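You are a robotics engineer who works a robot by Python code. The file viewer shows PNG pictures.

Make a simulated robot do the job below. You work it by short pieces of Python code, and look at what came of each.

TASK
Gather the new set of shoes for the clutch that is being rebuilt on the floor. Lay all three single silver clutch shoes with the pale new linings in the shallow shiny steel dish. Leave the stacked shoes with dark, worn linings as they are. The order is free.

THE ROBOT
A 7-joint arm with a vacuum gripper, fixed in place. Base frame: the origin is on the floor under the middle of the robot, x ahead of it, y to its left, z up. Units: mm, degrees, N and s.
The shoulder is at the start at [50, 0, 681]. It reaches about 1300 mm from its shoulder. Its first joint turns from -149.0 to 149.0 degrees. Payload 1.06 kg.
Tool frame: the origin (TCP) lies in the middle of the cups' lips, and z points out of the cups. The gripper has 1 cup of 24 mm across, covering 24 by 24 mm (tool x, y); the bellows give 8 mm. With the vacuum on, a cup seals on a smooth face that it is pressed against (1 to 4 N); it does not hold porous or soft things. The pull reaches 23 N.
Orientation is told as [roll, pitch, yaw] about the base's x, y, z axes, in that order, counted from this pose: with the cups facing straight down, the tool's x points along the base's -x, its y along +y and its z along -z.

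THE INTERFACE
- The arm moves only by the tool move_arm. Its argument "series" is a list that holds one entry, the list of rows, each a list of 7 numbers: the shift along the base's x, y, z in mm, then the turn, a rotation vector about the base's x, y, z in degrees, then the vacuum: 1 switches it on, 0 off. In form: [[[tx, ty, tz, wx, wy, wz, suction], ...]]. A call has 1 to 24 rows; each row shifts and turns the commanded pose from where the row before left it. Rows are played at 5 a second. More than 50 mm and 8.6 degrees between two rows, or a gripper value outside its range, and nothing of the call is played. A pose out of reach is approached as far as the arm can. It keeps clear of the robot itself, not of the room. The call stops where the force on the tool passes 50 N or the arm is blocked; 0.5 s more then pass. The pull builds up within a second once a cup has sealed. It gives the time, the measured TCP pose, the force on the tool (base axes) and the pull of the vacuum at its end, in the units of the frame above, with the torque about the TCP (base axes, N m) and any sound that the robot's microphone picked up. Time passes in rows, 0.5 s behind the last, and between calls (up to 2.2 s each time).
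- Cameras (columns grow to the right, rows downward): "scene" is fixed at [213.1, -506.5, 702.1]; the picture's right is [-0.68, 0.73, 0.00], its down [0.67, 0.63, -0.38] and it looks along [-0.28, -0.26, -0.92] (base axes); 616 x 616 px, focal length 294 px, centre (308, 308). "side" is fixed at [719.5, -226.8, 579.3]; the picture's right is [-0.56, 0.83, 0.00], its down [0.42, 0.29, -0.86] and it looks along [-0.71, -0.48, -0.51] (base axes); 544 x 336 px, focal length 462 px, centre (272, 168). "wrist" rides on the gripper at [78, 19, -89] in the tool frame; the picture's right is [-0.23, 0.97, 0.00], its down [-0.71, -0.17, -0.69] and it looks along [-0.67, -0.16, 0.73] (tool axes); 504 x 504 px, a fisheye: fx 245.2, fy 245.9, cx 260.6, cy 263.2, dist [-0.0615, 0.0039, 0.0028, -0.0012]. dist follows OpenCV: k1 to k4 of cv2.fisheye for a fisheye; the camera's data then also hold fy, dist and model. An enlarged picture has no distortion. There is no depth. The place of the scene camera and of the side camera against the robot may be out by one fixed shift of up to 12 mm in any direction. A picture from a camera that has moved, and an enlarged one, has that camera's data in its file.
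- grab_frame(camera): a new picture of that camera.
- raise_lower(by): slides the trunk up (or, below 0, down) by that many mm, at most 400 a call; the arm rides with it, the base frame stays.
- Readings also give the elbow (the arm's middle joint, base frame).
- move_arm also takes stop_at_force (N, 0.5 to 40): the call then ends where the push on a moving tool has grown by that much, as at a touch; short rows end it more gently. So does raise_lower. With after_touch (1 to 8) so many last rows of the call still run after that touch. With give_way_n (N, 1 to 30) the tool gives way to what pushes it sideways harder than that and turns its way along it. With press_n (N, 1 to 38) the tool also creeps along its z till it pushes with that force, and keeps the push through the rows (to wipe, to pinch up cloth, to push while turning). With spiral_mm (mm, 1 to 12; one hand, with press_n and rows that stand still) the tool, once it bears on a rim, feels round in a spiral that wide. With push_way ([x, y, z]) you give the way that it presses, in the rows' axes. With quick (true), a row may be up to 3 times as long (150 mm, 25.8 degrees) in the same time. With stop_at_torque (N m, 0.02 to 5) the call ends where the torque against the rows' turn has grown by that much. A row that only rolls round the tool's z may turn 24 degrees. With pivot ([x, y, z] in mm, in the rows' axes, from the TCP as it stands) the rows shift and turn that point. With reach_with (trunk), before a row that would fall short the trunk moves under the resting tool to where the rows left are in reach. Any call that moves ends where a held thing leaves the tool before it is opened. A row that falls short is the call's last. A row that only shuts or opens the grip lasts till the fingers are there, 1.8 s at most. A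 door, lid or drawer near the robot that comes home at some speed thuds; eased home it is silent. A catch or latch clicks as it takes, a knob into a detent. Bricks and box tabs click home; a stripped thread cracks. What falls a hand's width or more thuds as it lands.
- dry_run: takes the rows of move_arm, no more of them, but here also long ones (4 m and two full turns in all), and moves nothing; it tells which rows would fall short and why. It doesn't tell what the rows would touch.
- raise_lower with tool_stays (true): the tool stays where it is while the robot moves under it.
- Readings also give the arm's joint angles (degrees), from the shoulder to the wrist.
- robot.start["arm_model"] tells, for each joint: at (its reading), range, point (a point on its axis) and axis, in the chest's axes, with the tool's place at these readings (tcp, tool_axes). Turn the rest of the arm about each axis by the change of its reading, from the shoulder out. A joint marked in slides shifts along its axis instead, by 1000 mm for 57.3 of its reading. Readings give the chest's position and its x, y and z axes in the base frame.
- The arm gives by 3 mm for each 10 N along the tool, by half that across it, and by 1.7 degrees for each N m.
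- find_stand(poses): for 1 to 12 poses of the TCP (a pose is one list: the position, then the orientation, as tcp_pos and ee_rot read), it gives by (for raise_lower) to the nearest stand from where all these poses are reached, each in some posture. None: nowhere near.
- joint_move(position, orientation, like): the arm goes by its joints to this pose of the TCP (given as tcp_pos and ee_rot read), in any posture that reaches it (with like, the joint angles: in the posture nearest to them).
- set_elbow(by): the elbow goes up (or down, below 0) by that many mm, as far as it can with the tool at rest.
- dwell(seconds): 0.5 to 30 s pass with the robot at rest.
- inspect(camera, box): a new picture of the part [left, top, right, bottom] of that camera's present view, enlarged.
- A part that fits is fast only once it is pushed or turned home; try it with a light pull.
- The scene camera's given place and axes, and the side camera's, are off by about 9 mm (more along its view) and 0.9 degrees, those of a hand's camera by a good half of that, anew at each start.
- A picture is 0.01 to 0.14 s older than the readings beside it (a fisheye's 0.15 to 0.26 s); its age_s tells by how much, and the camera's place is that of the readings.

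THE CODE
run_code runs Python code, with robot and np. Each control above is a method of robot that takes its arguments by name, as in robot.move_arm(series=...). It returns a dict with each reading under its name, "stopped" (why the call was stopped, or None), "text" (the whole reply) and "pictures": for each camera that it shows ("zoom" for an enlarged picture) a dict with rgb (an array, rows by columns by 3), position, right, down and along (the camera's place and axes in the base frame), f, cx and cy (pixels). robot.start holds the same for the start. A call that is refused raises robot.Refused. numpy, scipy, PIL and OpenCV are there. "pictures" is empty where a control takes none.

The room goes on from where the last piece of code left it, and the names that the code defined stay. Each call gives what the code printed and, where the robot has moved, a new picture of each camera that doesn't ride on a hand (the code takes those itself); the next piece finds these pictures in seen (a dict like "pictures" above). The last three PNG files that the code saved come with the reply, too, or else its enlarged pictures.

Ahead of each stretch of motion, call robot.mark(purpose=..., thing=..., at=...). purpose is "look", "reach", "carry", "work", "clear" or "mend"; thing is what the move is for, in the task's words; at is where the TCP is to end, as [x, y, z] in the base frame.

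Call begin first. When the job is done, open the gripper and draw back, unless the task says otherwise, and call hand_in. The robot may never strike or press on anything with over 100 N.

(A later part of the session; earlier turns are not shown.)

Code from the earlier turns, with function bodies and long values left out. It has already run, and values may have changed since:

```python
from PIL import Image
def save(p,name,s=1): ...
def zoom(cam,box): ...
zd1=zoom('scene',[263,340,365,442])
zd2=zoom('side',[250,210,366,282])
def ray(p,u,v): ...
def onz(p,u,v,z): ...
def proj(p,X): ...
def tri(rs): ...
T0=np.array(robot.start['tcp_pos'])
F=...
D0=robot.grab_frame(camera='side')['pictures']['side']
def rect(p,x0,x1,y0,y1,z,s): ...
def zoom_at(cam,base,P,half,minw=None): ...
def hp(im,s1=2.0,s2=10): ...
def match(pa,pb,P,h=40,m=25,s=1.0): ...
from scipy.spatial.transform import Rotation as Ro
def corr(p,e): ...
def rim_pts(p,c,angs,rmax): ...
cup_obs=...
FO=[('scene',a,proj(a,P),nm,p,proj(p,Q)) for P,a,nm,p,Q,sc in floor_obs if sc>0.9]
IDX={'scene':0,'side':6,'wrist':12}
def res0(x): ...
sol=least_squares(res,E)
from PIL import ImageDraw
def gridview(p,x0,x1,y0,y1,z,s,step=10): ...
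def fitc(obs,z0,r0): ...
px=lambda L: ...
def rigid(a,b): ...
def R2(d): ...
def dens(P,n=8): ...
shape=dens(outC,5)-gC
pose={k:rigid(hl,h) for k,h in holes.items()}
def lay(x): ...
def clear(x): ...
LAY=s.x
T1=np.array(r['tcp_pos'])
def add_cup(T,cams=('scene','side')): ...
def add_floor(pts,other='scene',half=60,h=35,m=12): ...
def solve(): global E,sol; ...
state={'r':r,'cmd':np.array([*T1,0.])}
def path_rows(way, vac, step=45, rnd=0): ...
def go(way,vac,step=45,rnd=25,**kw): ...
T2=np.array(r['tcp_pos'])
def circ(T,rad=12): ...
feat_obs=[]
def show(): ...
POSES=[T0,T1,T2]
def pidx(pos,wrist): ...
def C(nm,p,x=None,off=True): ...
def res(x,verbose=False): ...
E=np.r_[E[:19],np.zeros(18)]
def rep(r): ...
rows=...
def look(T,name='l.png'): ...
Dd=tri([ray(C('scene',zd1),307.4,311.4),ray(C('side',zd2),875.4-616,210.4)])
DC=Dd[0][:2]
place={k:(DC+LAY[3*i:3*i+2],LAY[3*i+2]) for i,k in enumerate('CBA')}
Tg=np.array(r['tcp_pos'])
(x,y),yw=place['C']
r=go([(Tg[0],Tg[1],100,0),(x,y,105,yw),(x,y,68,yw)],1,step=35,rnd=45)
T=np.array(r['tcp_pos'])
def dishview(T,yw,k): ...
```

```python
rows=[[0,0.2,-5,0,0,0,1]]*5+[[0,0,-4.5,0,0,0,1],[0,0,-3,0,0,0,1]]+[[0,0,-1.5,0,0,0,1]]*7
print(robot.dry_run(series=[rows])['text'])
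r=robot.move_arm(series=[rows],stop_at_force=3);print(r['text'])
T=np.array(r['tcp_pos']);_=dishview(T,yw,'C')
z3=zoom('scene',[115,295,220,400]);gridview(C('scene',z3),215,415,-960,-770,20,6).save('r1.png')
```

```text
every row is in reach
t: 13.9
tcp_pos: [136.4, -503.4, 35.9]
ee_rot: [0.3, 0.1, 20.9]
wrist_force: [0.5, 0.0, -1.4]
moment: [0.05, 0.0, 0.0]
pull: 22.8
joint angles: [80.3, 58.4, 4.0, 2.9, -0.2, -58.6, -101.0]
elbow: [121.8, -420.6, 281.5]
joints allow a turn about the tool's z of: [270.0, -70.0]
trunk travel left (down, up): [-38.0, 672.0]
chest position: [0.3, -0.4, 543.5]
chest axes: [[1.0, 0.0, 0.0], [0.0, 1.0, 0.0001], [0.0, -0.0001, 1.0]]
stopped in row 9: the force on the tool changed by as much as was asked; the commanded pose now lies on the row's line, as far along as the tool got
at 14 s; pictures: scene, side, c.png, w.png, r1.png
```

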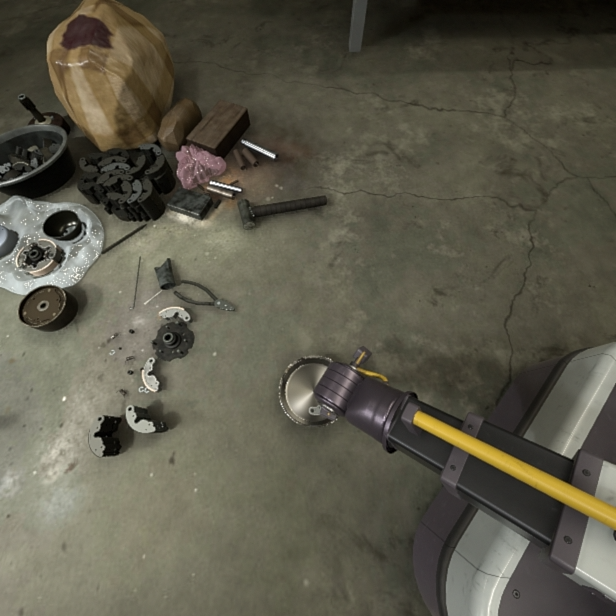

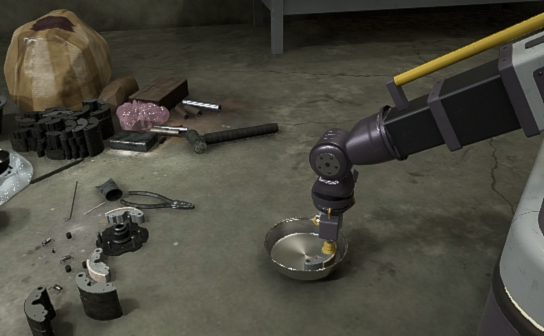

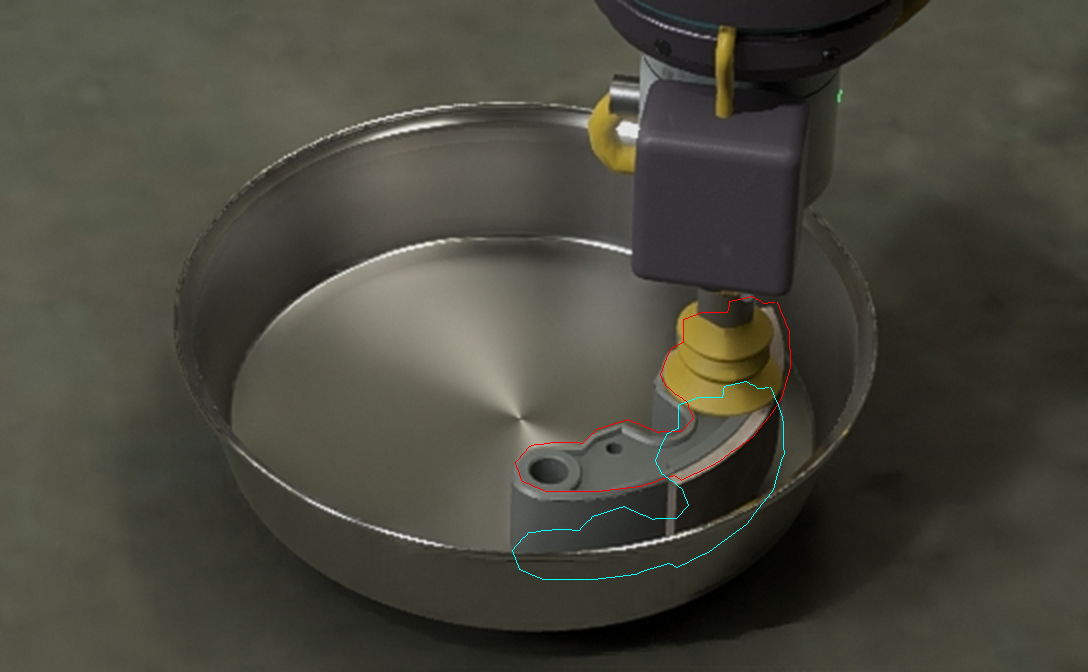

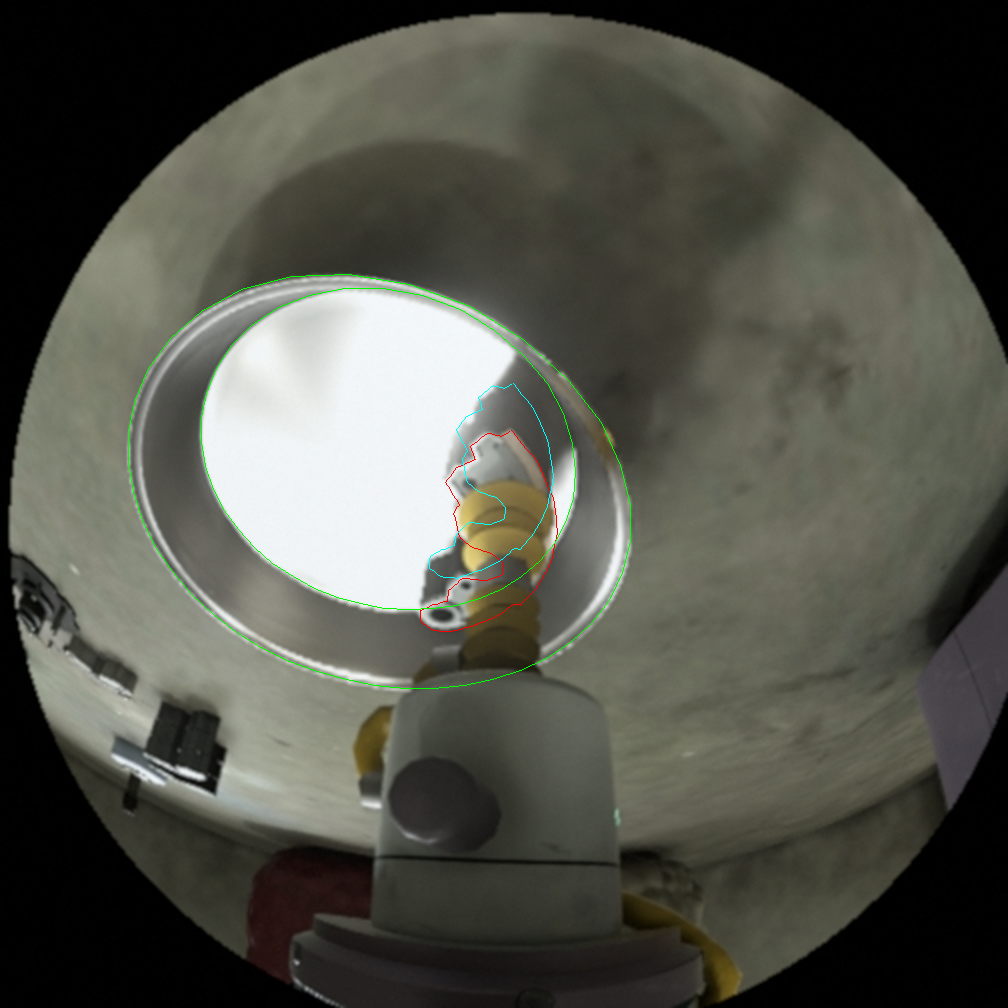

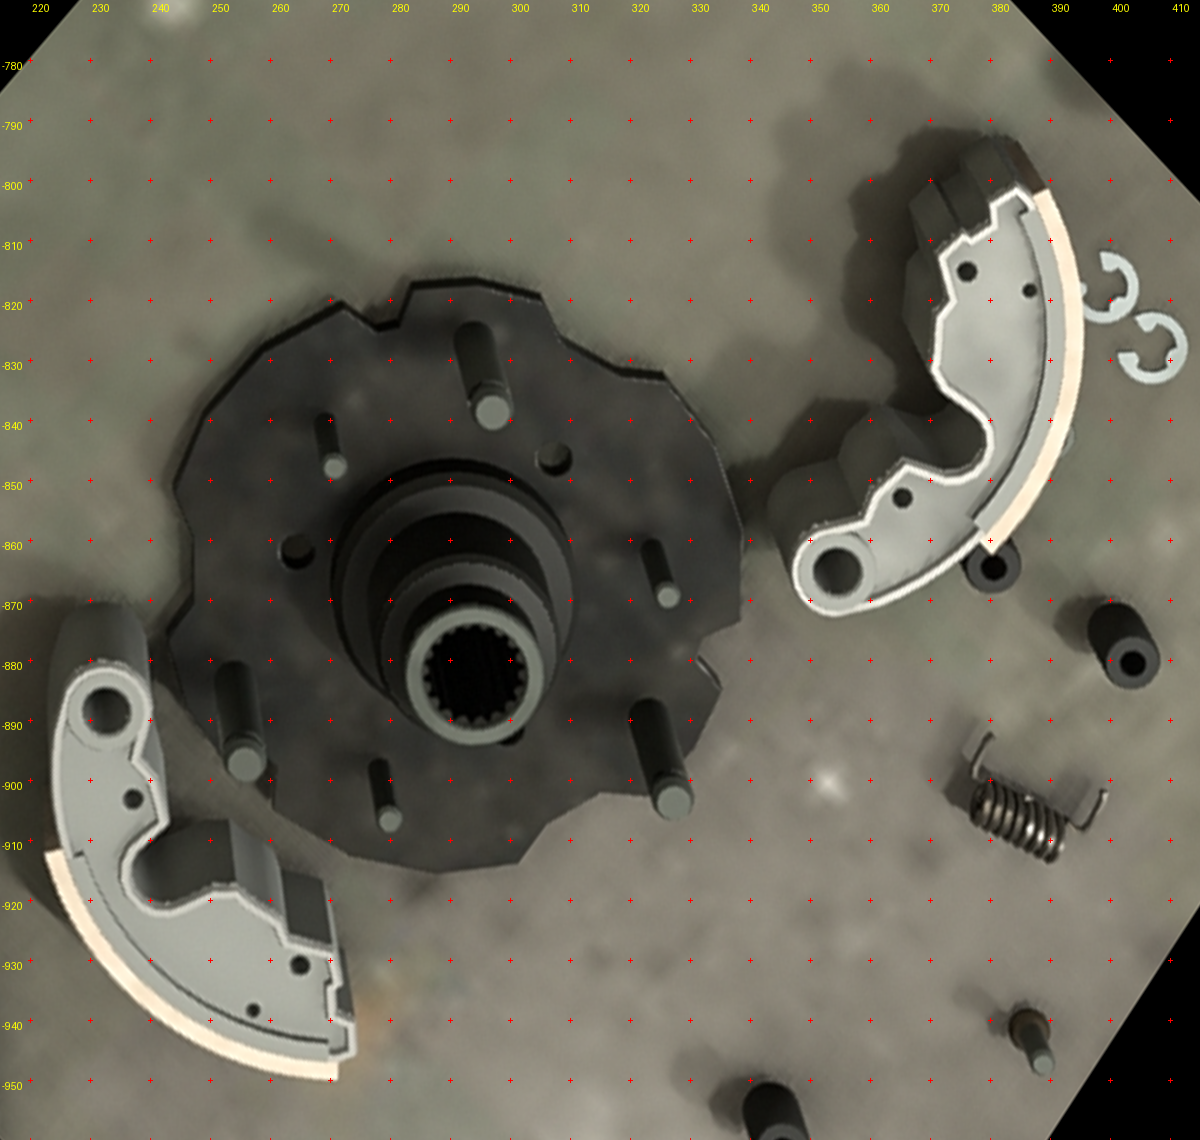

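```python
YW=float(yw)
state['cmd']=np.array([136.8,-503.7,35.5,YW])
robot.mark(purpose='clear',thing='first silver clutch shoe',at=[136.8,-503.7,35.5])
r=robot.move_arm(series=[[[0,0,0,0,0,0,0]]]);rep(r)
if r['pull']<1:
    robot.mark(purpose='reach',thing='second silver clutch shoe',at=[381.8,-827.6,20])
    r=go([(136.8,-503.7,90,YW),(381.5,-827.5,85,YW),(381.5,-827.5,42,YW)],0,rnd=35)
    T3=np.array(r['tcp_pos']);add_cup(T3,('side',))
    zw2=zoom('wrist',[170,150,340,310])
    a=gridview(C('wrist',zw2,off=False),335,415,-880,-790,20,8);b=gridview(C('scene',z3),335,415,-880,-790,20,8)
    im=Image.new('RGB',(a.width*2,a.height));im.paste(a,(0,0));im.paste(b,(a.width,0));im.save('a.png')
    p=cup_obs[-1][1];im=Image.fromarray(p['rgb']).resize((1088,672),Image.LANCZOS);d=ImageDraw.Draw(im)
    for T in (T3+E[31:34],[*(T3+E[31:34])[:2],20]): d.line([tuple(x) for x in proj(C('side',p),circ(T,12.5))*2],fill='red')
    im.save('c.png')
    zd5=zoom('side',[250,205,366,285]);save(zd5,'d.png',1.5)
```

```text
{'t': 14.4, 'tcp_pos': [136.4, -503.3, 35.8], 'ee_rot': [0.2, 0.1, 20.9], 'wrist_force': [-0.1, -0.1, 0.2], 'moment': [-0.02, -0.01, -0.02], 'pull': 0.0, 'stopped': None}
{'t': 17.6, 'tcp_pos': [379.7, -827.5, 41.7], 'ee_rot': [-0.2, -0.1, 20.7], 'wrist_force': [0.6, 0.3, -0.3], 'moment': [-0.03, 0.01, -0.02], 'pull': 0.1, 'stopped': None}
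at 18 s; pictures: scene, side, a.png, c.png, d.png
```

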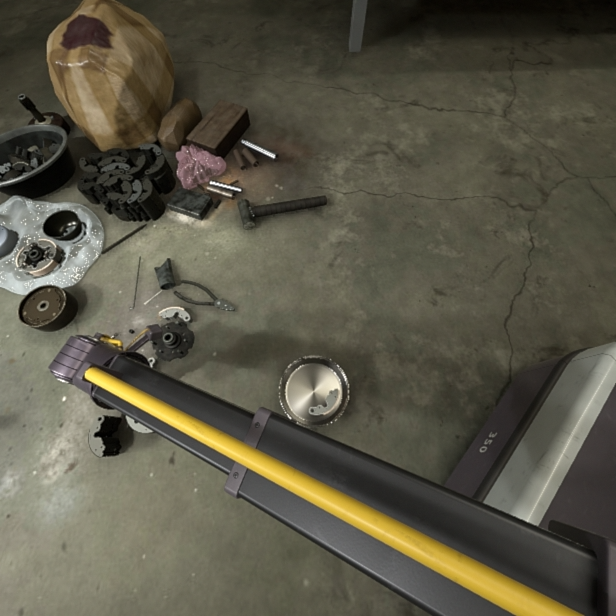

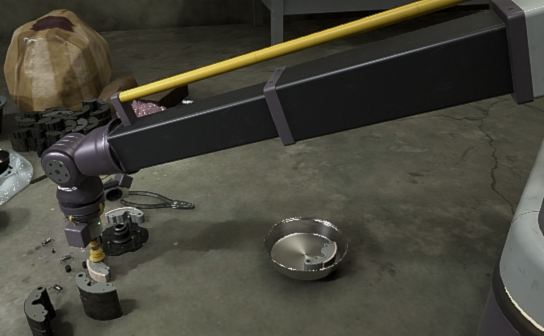

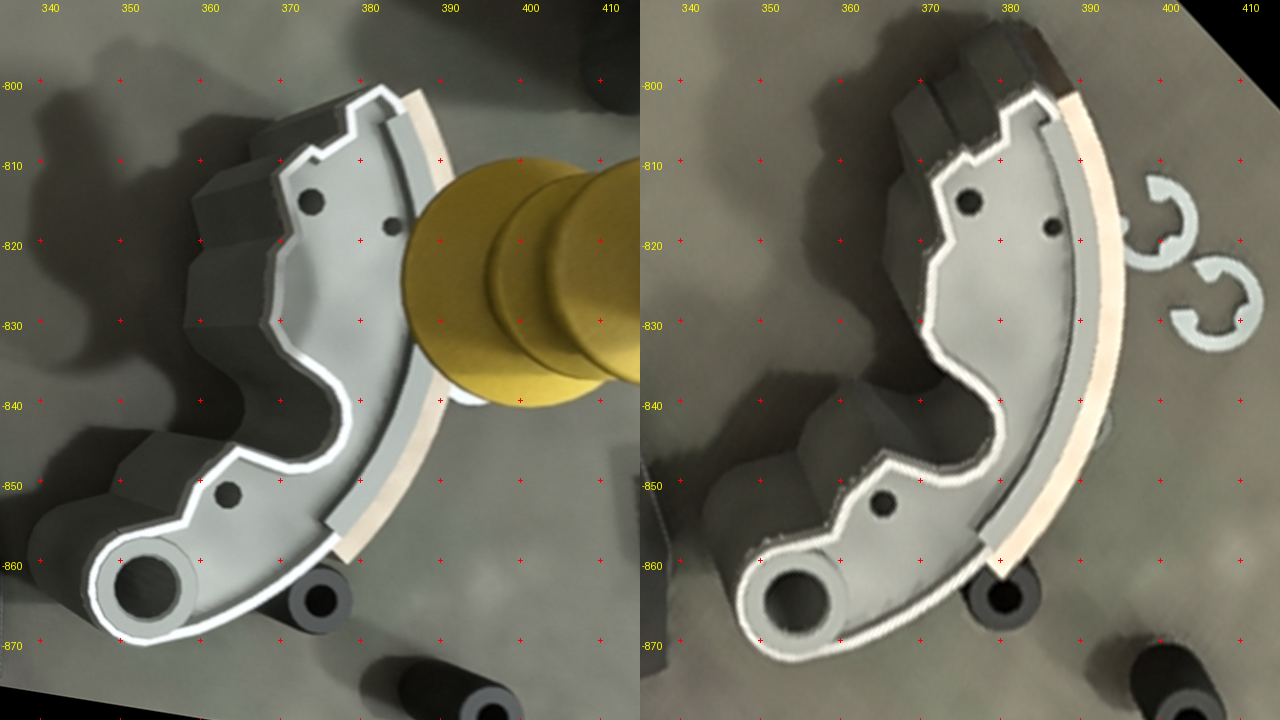

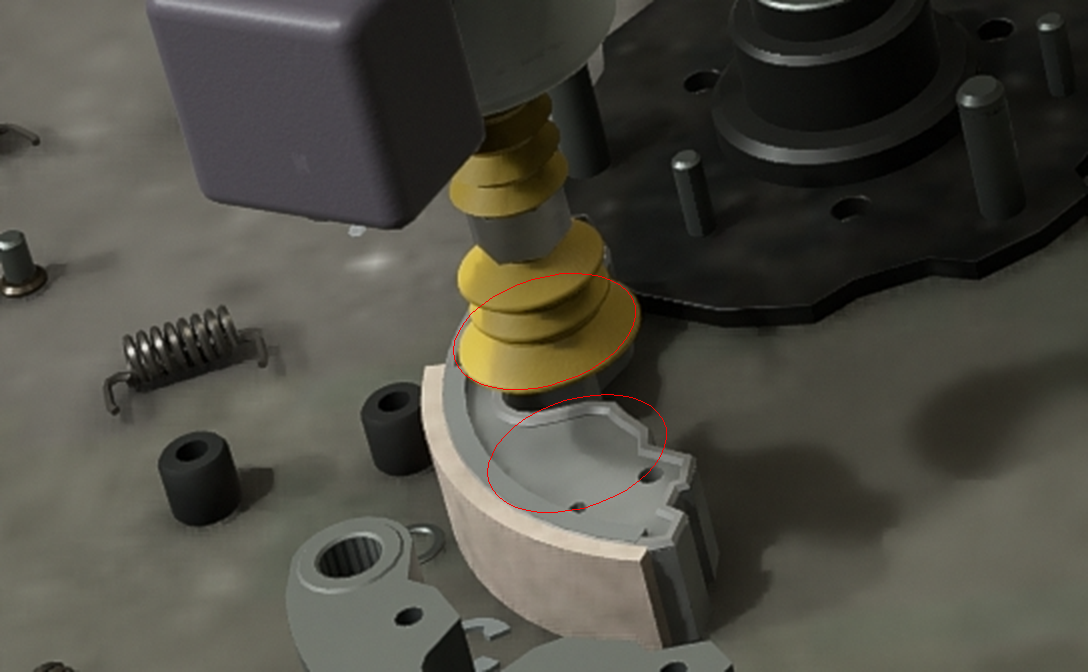

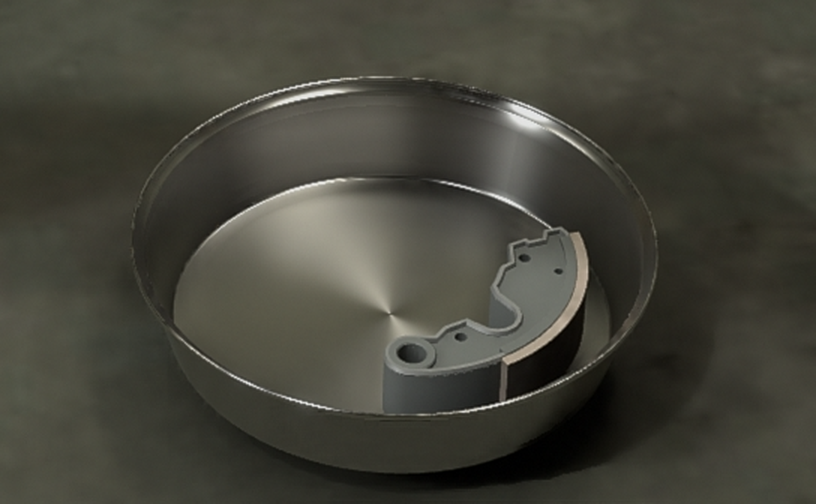

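```python
zd6=zoom('scene',[263,340,365,442]);gridview(C('scene',zd6),70,230,-625,-465,31.7,6).save('d.png')
robot.mark(purpose='reach',thing='second silver clutch shoe',at=[381.5,-827.6,20])
rows=[[0.7,0,-5,0,0,0,0],[0.6,0,-5,0,0,0,0],[0.4,0,-5,0,0,0,0],[0,0,-3.5,0,0,0,1]]+[[0,0,-1.5,0,0,0,1]]*7
r=robot.move_arm(series=[rows],stop_at_force=3.5);print(r['text'])
lp,lw=look(np.array(r['tcp_pos']))
```

```text
t: 19.9
tcp_pos: [382.3, -826.6, 19.4]
ee_rot: [-0.3, 0.0, 20.7]
wrist_force: [-0.5, -0.4, 0.5]
moment: [-0.02, -0.03, -0.02]
pull: 23.0
joint angles: [68.1, 69.6, 13.9, 13.0, -0.1, -69.5, -88.9]
elbow: [345.3, -738.3, 247.5]
joints allow a turn about the tool's z of: [260.0, -80.0]
trunk travel left (down, up): [-38.0, 672.0]
chest position: [0.3, -0.4, 543.5]
chest axes: [[1.0, 0.0, 0.0], [0.0, 1.0, 0.0], [0.0, 0.0, 1.0]]
stopped in row 9: the force on the tool changed by as much as was asked; the commanded pose now lies on the row's line, as far along as the tool got
at 20 s; pictures: scene, side, d.png, l.png
```

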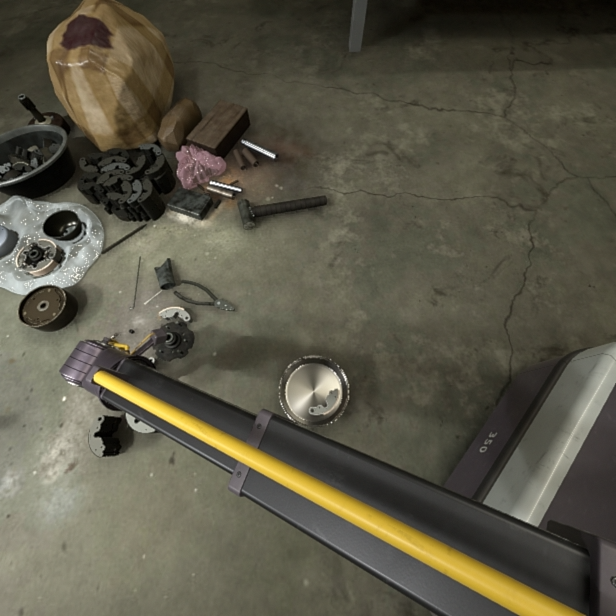

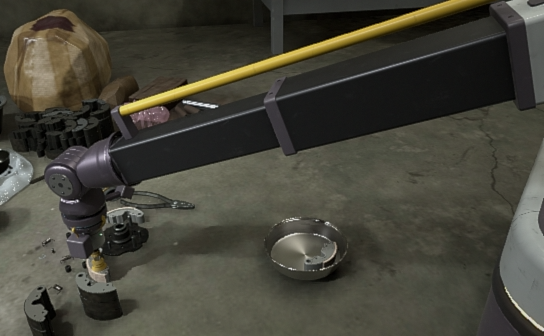

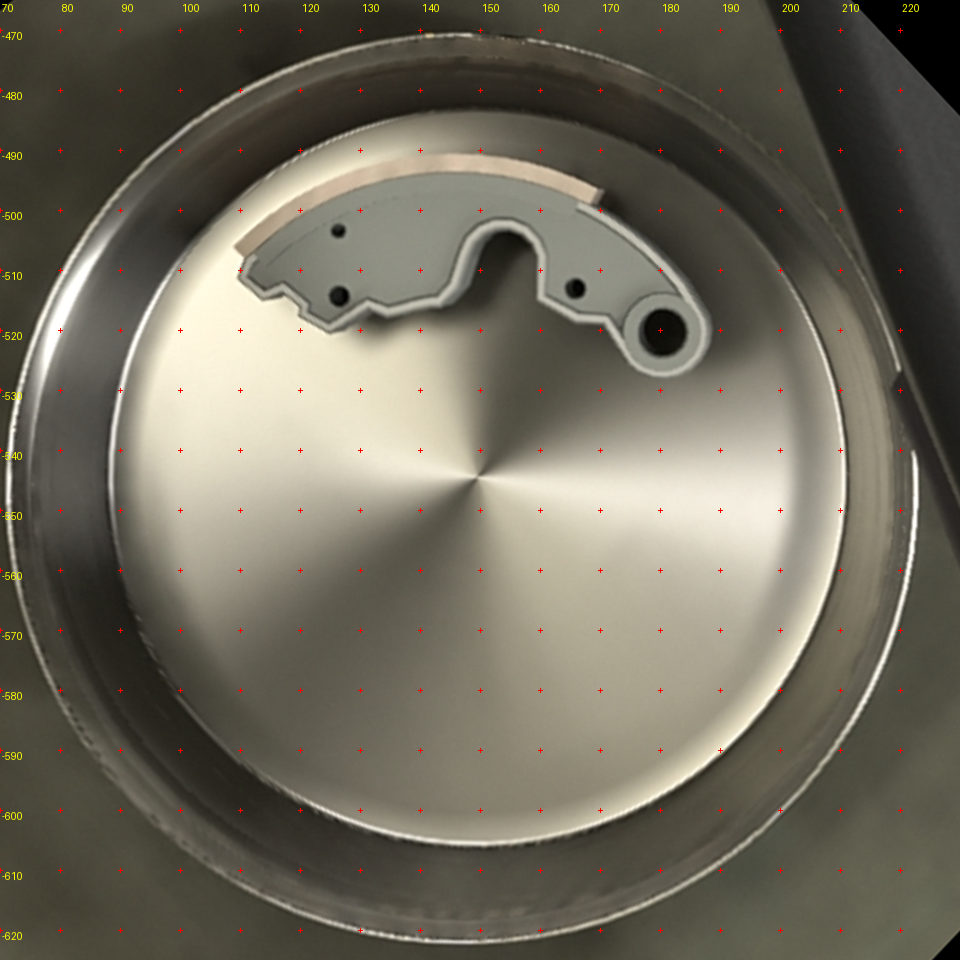

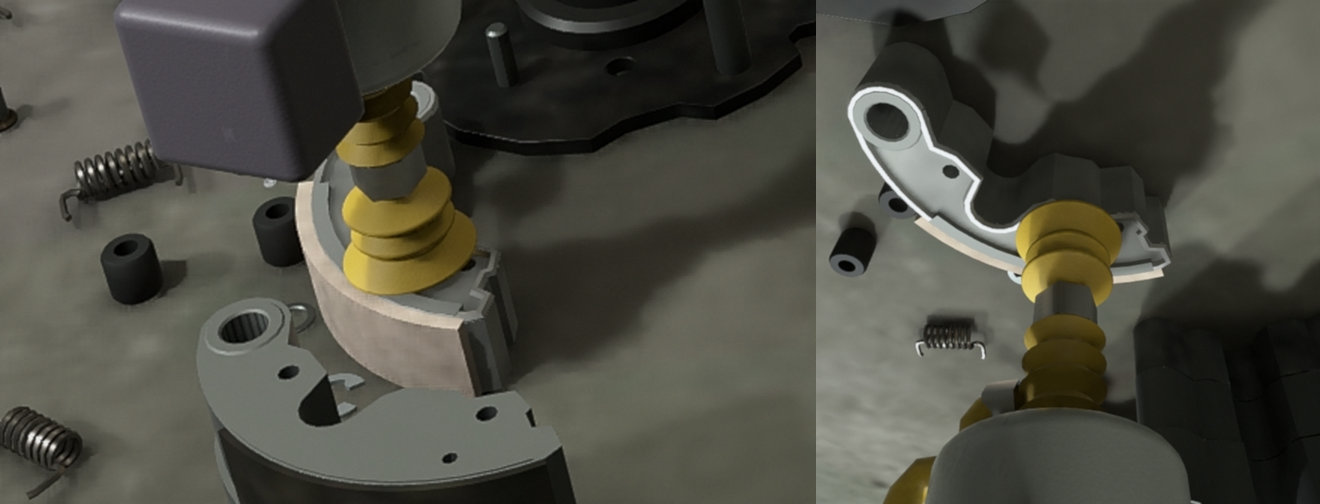

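```python
state['cmd']=np.array([383.2,-827.5,19.4,YW]);yw=place['B'][1];YW2=YW+yw
robot.mark(purpose='carry',thing='second silver clutch shoe to the steel dish',at=[188.7,-555.6,34])
r=go([(383.2,-827.5,110,YW),(188.7,-555.6,105,YW2),(188.7,-555.6,68,YW2)],1,step=35,rnd=40)
T=np.array(r['tcp_pos']);_=dishview(T,yw,'B')
```

```text
{'t': 23.3, 'tcp_pos': [187.7, -554.0, 67.6], 'ee_rot': [0.4, 0.1, 8.7], 'wrist_force': [0.2, -1.2, -1.1], 'moment': [0.03, 0.01, -0.05], 'pull': 22.9, 'stopped': None}
at 23 s; pictures: scene, side, c.png, w.png
```

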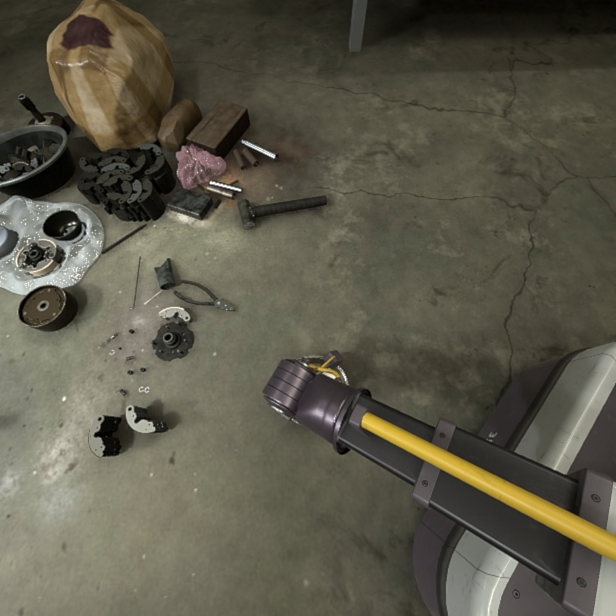

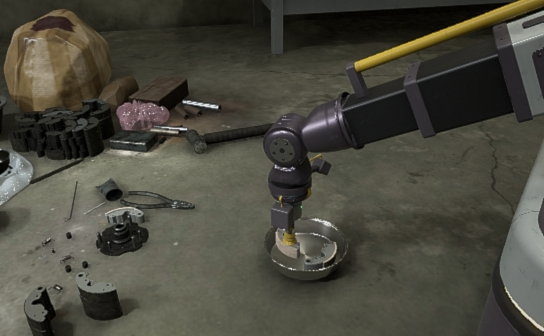

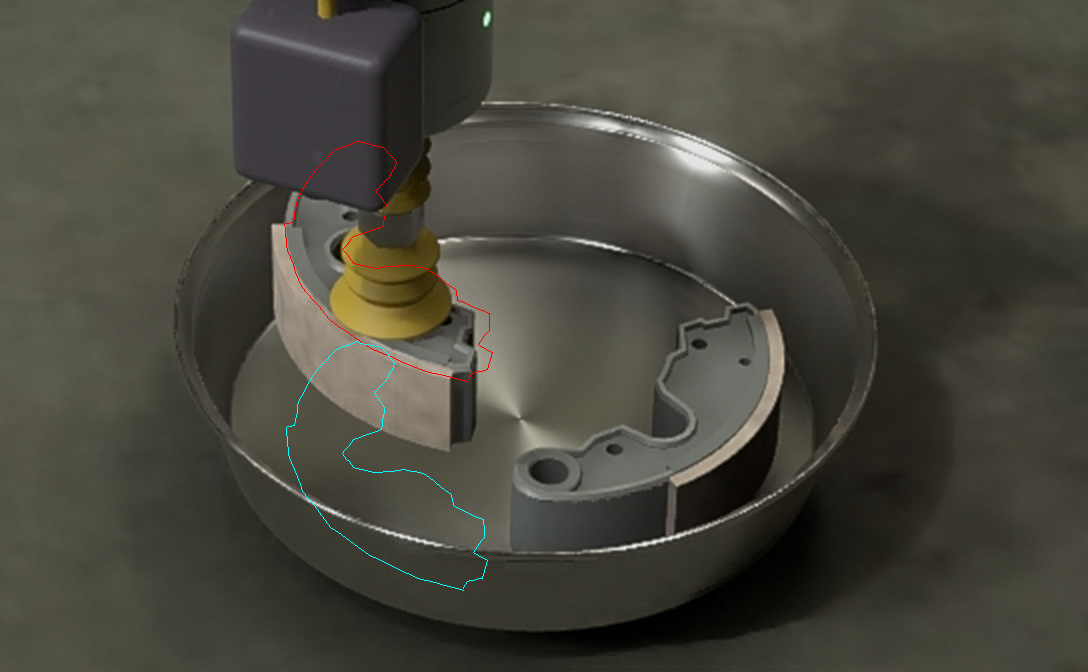

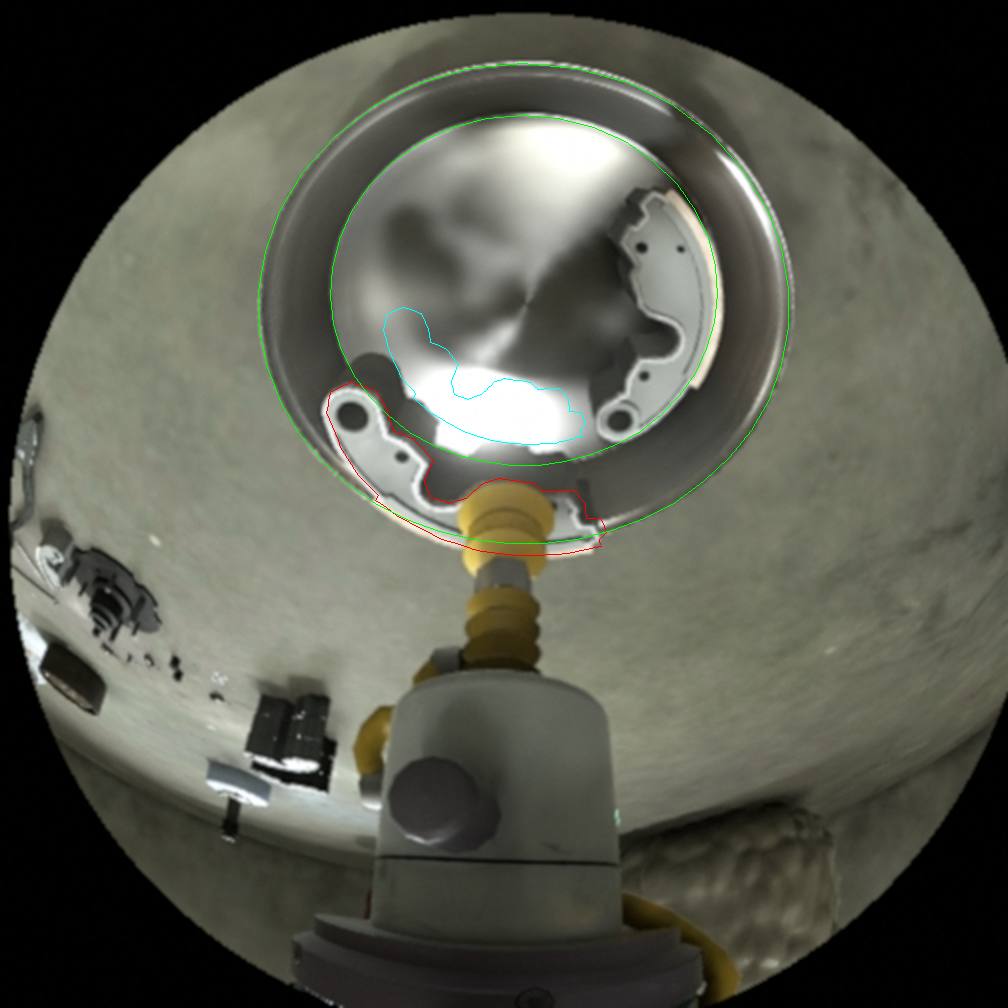

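```python
rows=[[0,0,-5,0,0,0,1]]*5+[[0,0,-4.5,0,0,0,1],[0,0,-2.5,0,0,0,1]]+[[0,0,-1.3,0,0,0,1]]*7
r=robot.move_arm(series=[rows],stop_at_force=3);print(r['text'])
T=np.array(r['tcp_pos']);_=dishview(T,yw,'B')
z4=zoom('scene',[115,295,220,400]);gridview(C('scene',z4),215,415,-960,-770,20,5).save('r1.png')
```

```text
t: 26.0
tcp_pos: [189.3, -554.6, 33.5]
ee_rot: [0.0, -0.1, 8.6]
wrist_force: [1.0, -0.1, -0.9]
moment: [-0.04, 0.03, 0.01]
pull: 23.0
joint angles: [76.1, 61.1, 5.4, 4.6, 0.1, -61.1, -84.7]
elbow: [165.9, -470.1, 275.5]
joints allow a turn about the tool's z of: [250.0, -80.0]
trunk travel left (down, up): [-38.0, 672.0]
chest position: [0.3, -0.4, 543.4]
chest axes: [[1.0, 0.0, 0.0], [0.0, 1.0, 0.0], [0.0, 0.0, 1.0]]
stopped in row 11: the force on the tool changed by as much as was asked; the commanded pose now lies on the row's line, as far along as the tool got
at 26 s; pictures: scene, side, c.png, w.png, r1.png
```

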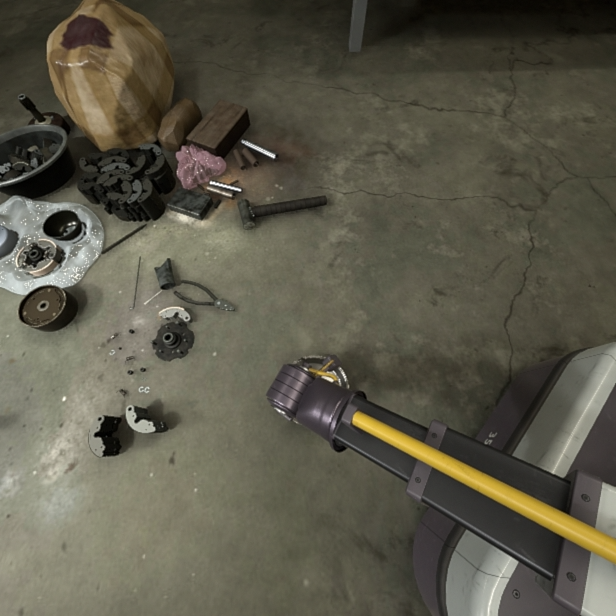

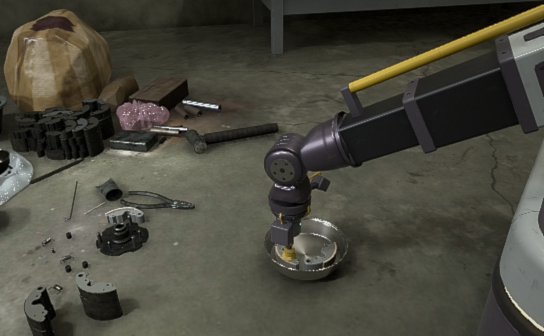

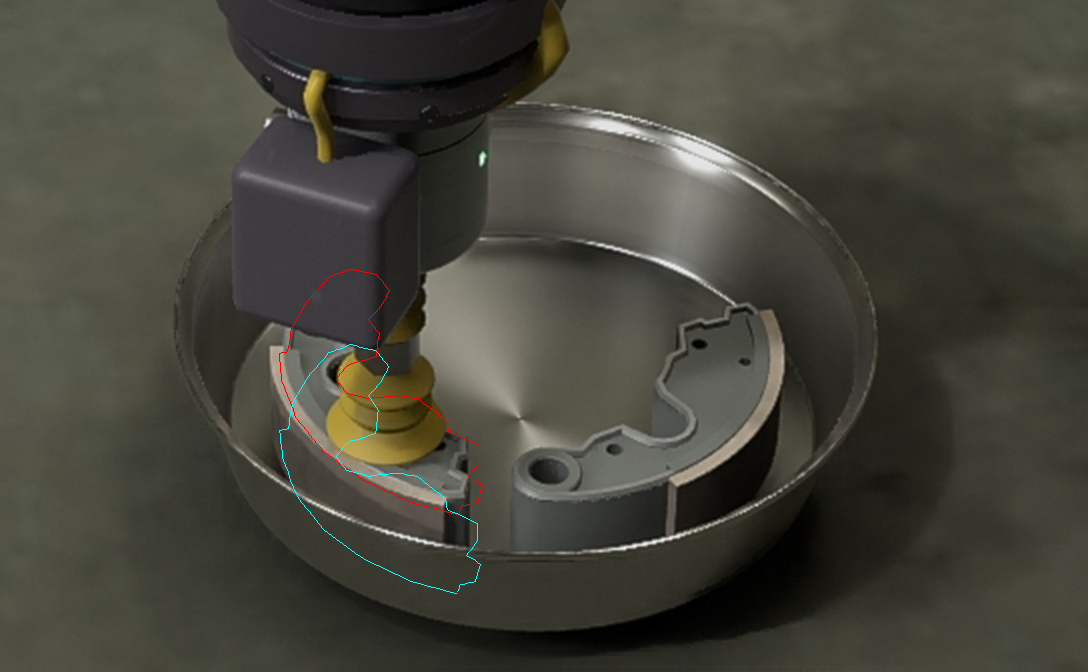

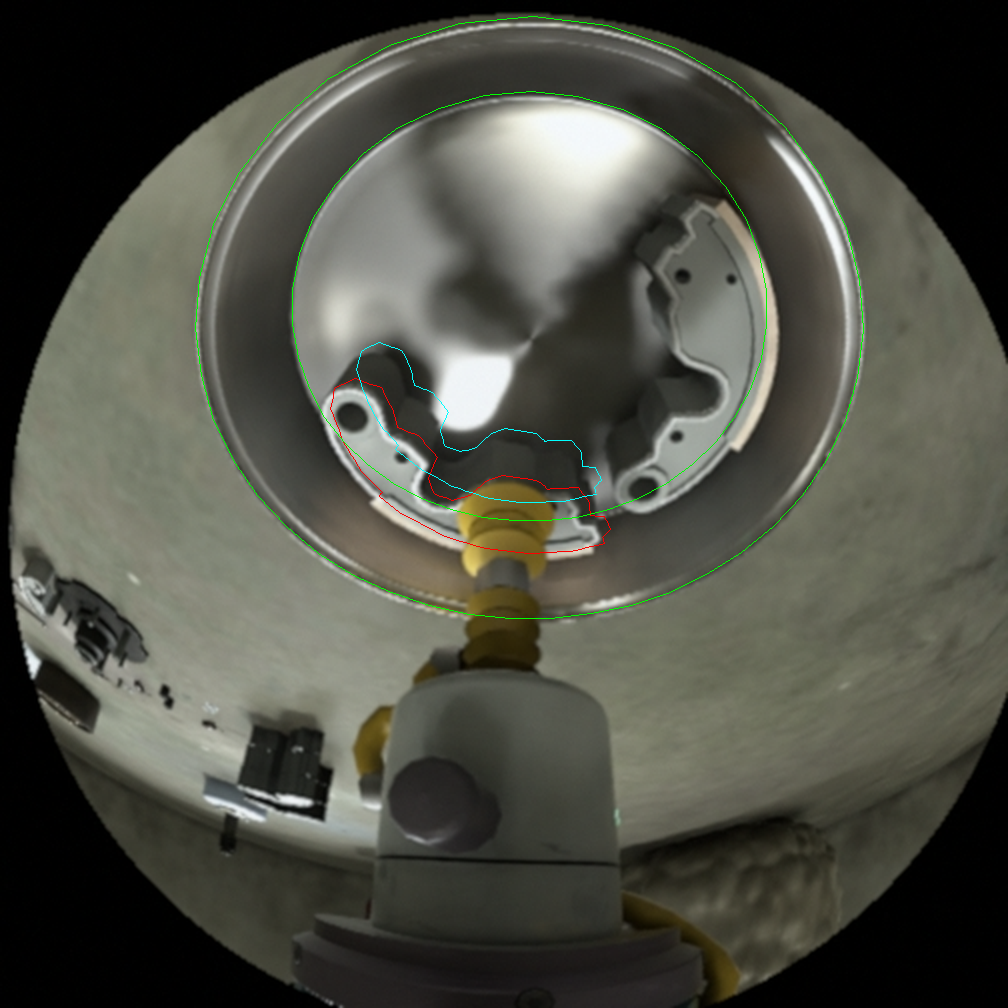

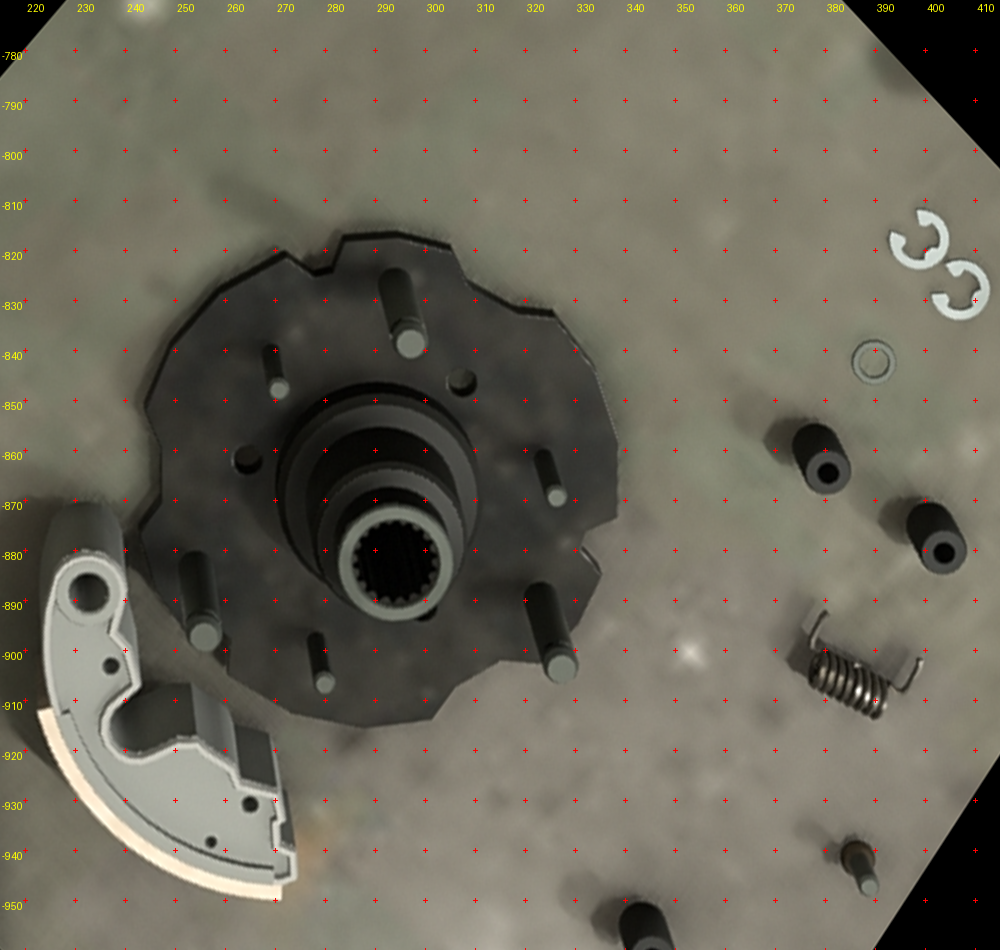

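```python
state['cmd']=np.array([188.7,-555.6,33.5,YW2])
robot.mark(purpose='clear',thing='second silver clutch shoe',at=[188.7,-555.6,33.5])
r=robot.move_arm(series=[[[0,0,0,0,0,0,0]]]);rep(r)
if r['pull']<1:
    robot.mark(purpose='reach',thing='third silver clutch shoe',at=[251.2,-930.6,20])
    r=go([(188.7,-555.6,88,YW2),(251.2,-930.6,82,YW2),(251.2,-930.6,42,YW2)],0,rnd=35)
    T4=np.array(r['tcp_pos']);add_cup(T4,('side',))
    zw3=zoom('wrist',[190,130,360,290])
    a=gridview(C('wrist',zw3,off=False),210,290,-960,-870,20,8);b=gridview(C('scene',z4),210,290,-960,-870,20,8)
    im=Image.new('RGB',(a.width*2,a.height));im.paste(a,(0,0));im.paste(b,(a.width,0));im.save('a.png')
    p=cup_obs[-1][1];im=Image.fromarray(p['rgb']).resize((1088,672),Image.LANCZOS);d=ImageDraw.Draw(im)
    for T in (T4+E[31:34],[*(T4+E[31:34])[:2],20]): d.line([tuple(x) for x in proj(C('side',p),circ(T,12.5))*2],fill='red')
    im.save('c.png')
    zd5=zoom('side',[250,205,366,285]);gridview(C('side',zd5),70,230,-625,-465,31.7,6).save('d.png')
```

```text
{'t': 26.8, 'tcp_pos': [189.2, -554.6, 33.4], 'ee_rot': [0.0, -0.1, 8.6], 'wrist_force': [-0.2, -0.5, 0.8], 'moment': [0.0, -0.02, -0.03], 'pull': 0.1, 'stopped': None}
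{'t': 29.9, 'tcp_pos': [250.2, -929.1, 42.4], 'ee_rot': [0.0, -0.1, 8.6], 'wrist_force': [0.5, -0.4, 0.3], 'moment': [-0.02, 0.0, -0.01], 'pull': 0.1, 'stopped': None}
at 30 s; pictures: scene, side, a.png, c.png, d.png
```

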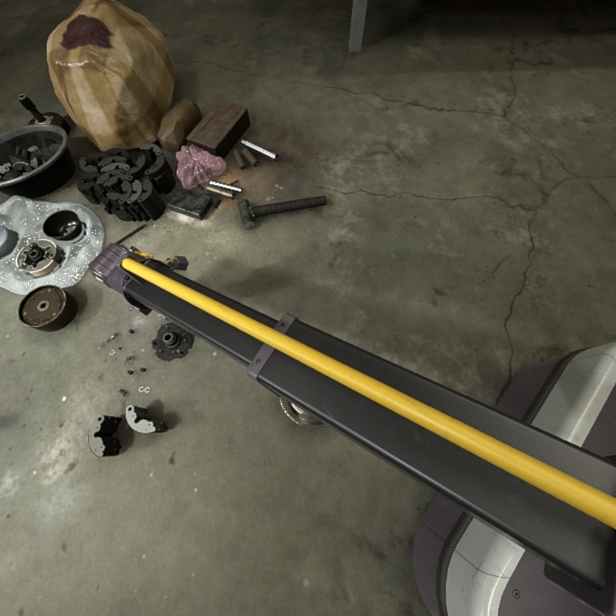

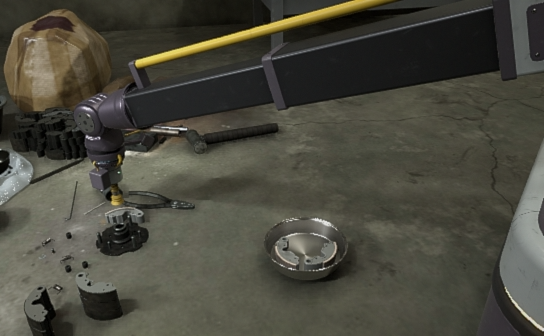

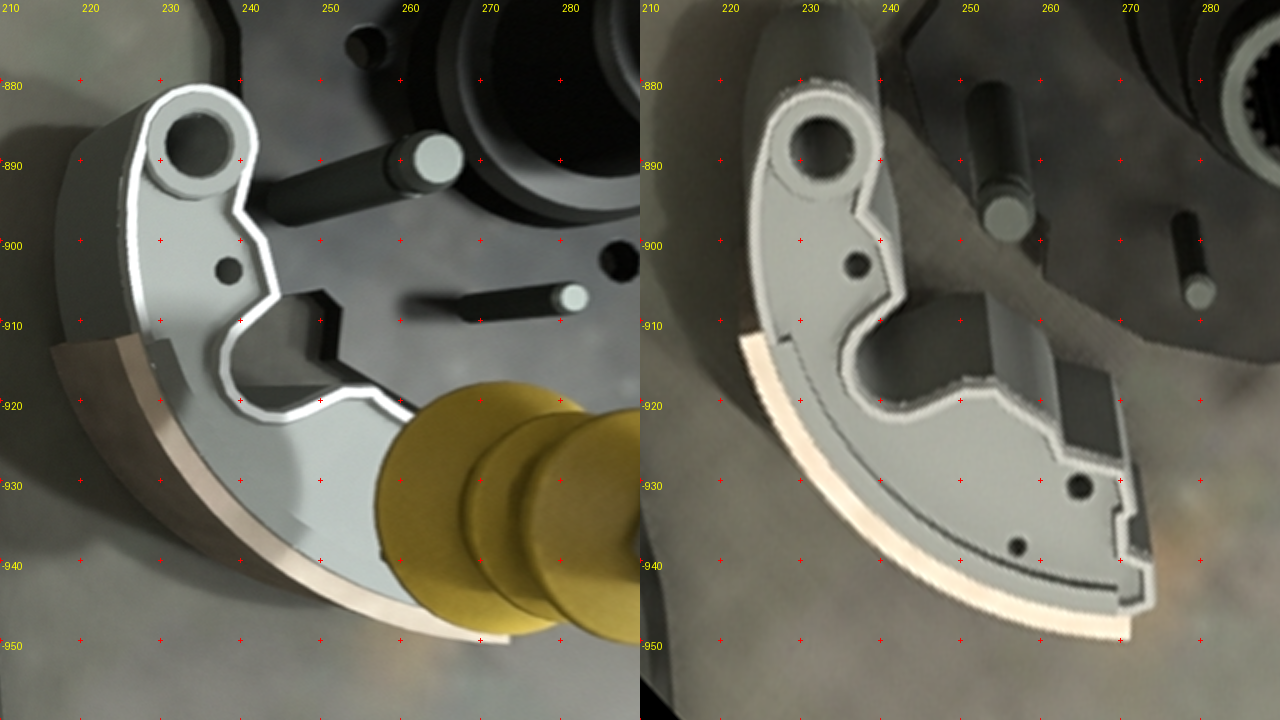

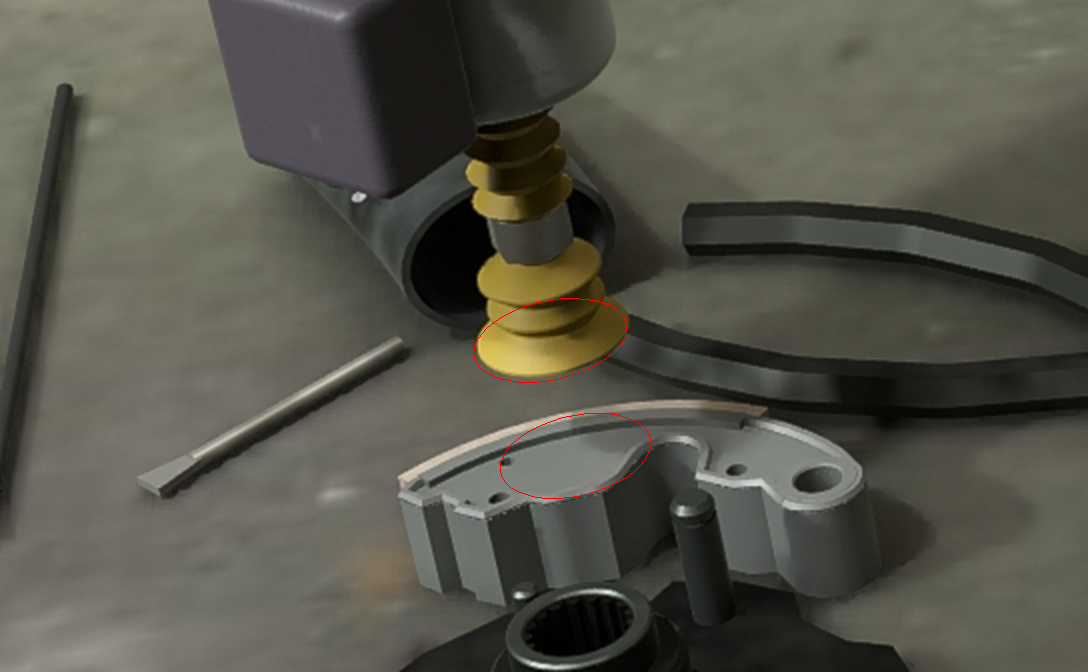

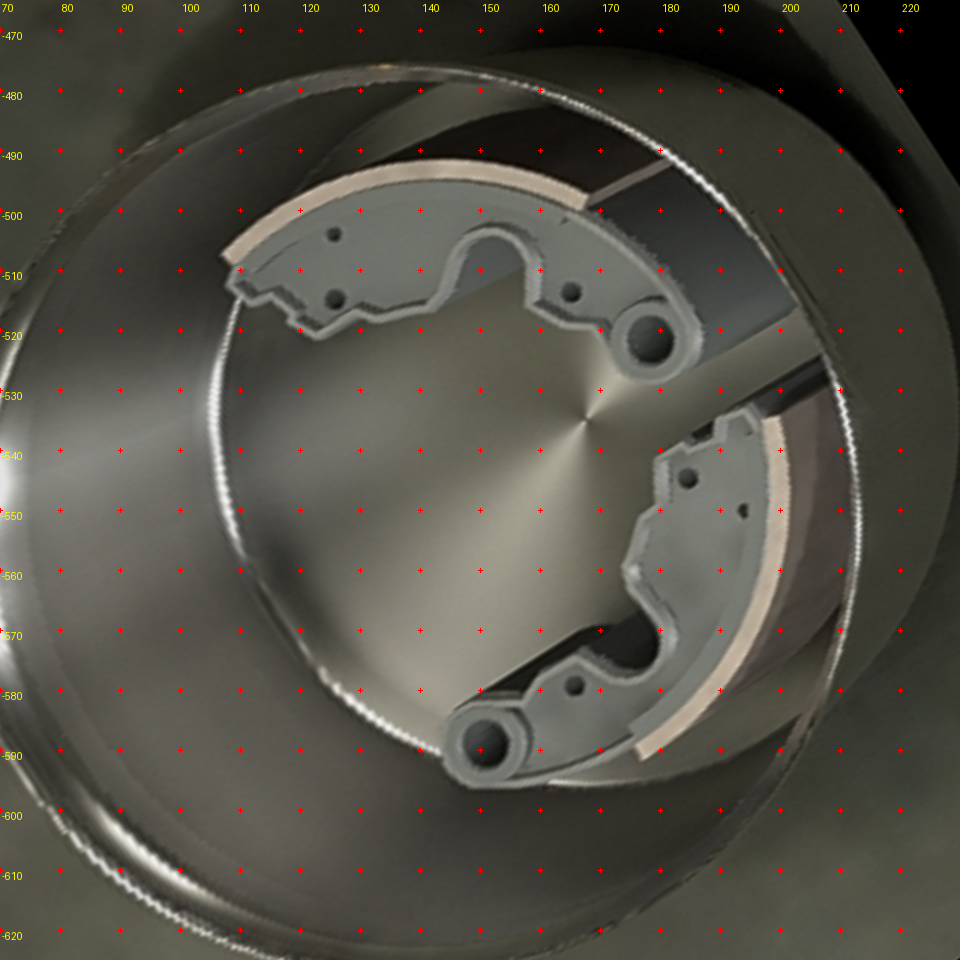

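```python
robot.mark(purpose='reach',thing='third silver clutch shoe',at=[252.6,-930.4,20])
rows=[[0.7,-0.2,-5,0,0,0,0],[0.6,-0.2,-5,0,0,0,0],[0.4,-0.2,-5,0,0,0,0],[0,0,-4,0,0,0,1]]+[[0,0,-1.5,0,0,0,1]]*8
r=robot.move_arm(series=[rows],stop_at_force=3.5);print(r['text'])
lp,lw=look(np.array(r['tcp_pos']))
```

```text
t: 32.2
tcp_pos: [250.3, -930.5, 20.2]
ee_rot: [0.0, -0.1, 8.6]
wrist_force: [0.0, 0.4, -0.6]
moment: [-0.04, 0.01, 0.01]
pull: 22.6
joint angles: [77.8, 70.9, 15.5, 14.8, 0.1, -70.9, -86.4]
elbow: [235.8, -837.8, 246.6]
joints allow a turn about the tool's z of: [250.0, -80.0]
trunk travel left (down, up): [-38.0, 672.0]
chest position: [0.3, -0.4, 543.5]
chest axes: [[1.0, 0.0, 0.0], [0.0, 1.0, 0.0], [0.0, 0.0, 1.0]]
stopped in row 9: the force on the tool changed by as much as was asked; the commanded pose now lies on the row's line, as far along as the tool got
at 32 s; pictures: scene, side, l.png
```

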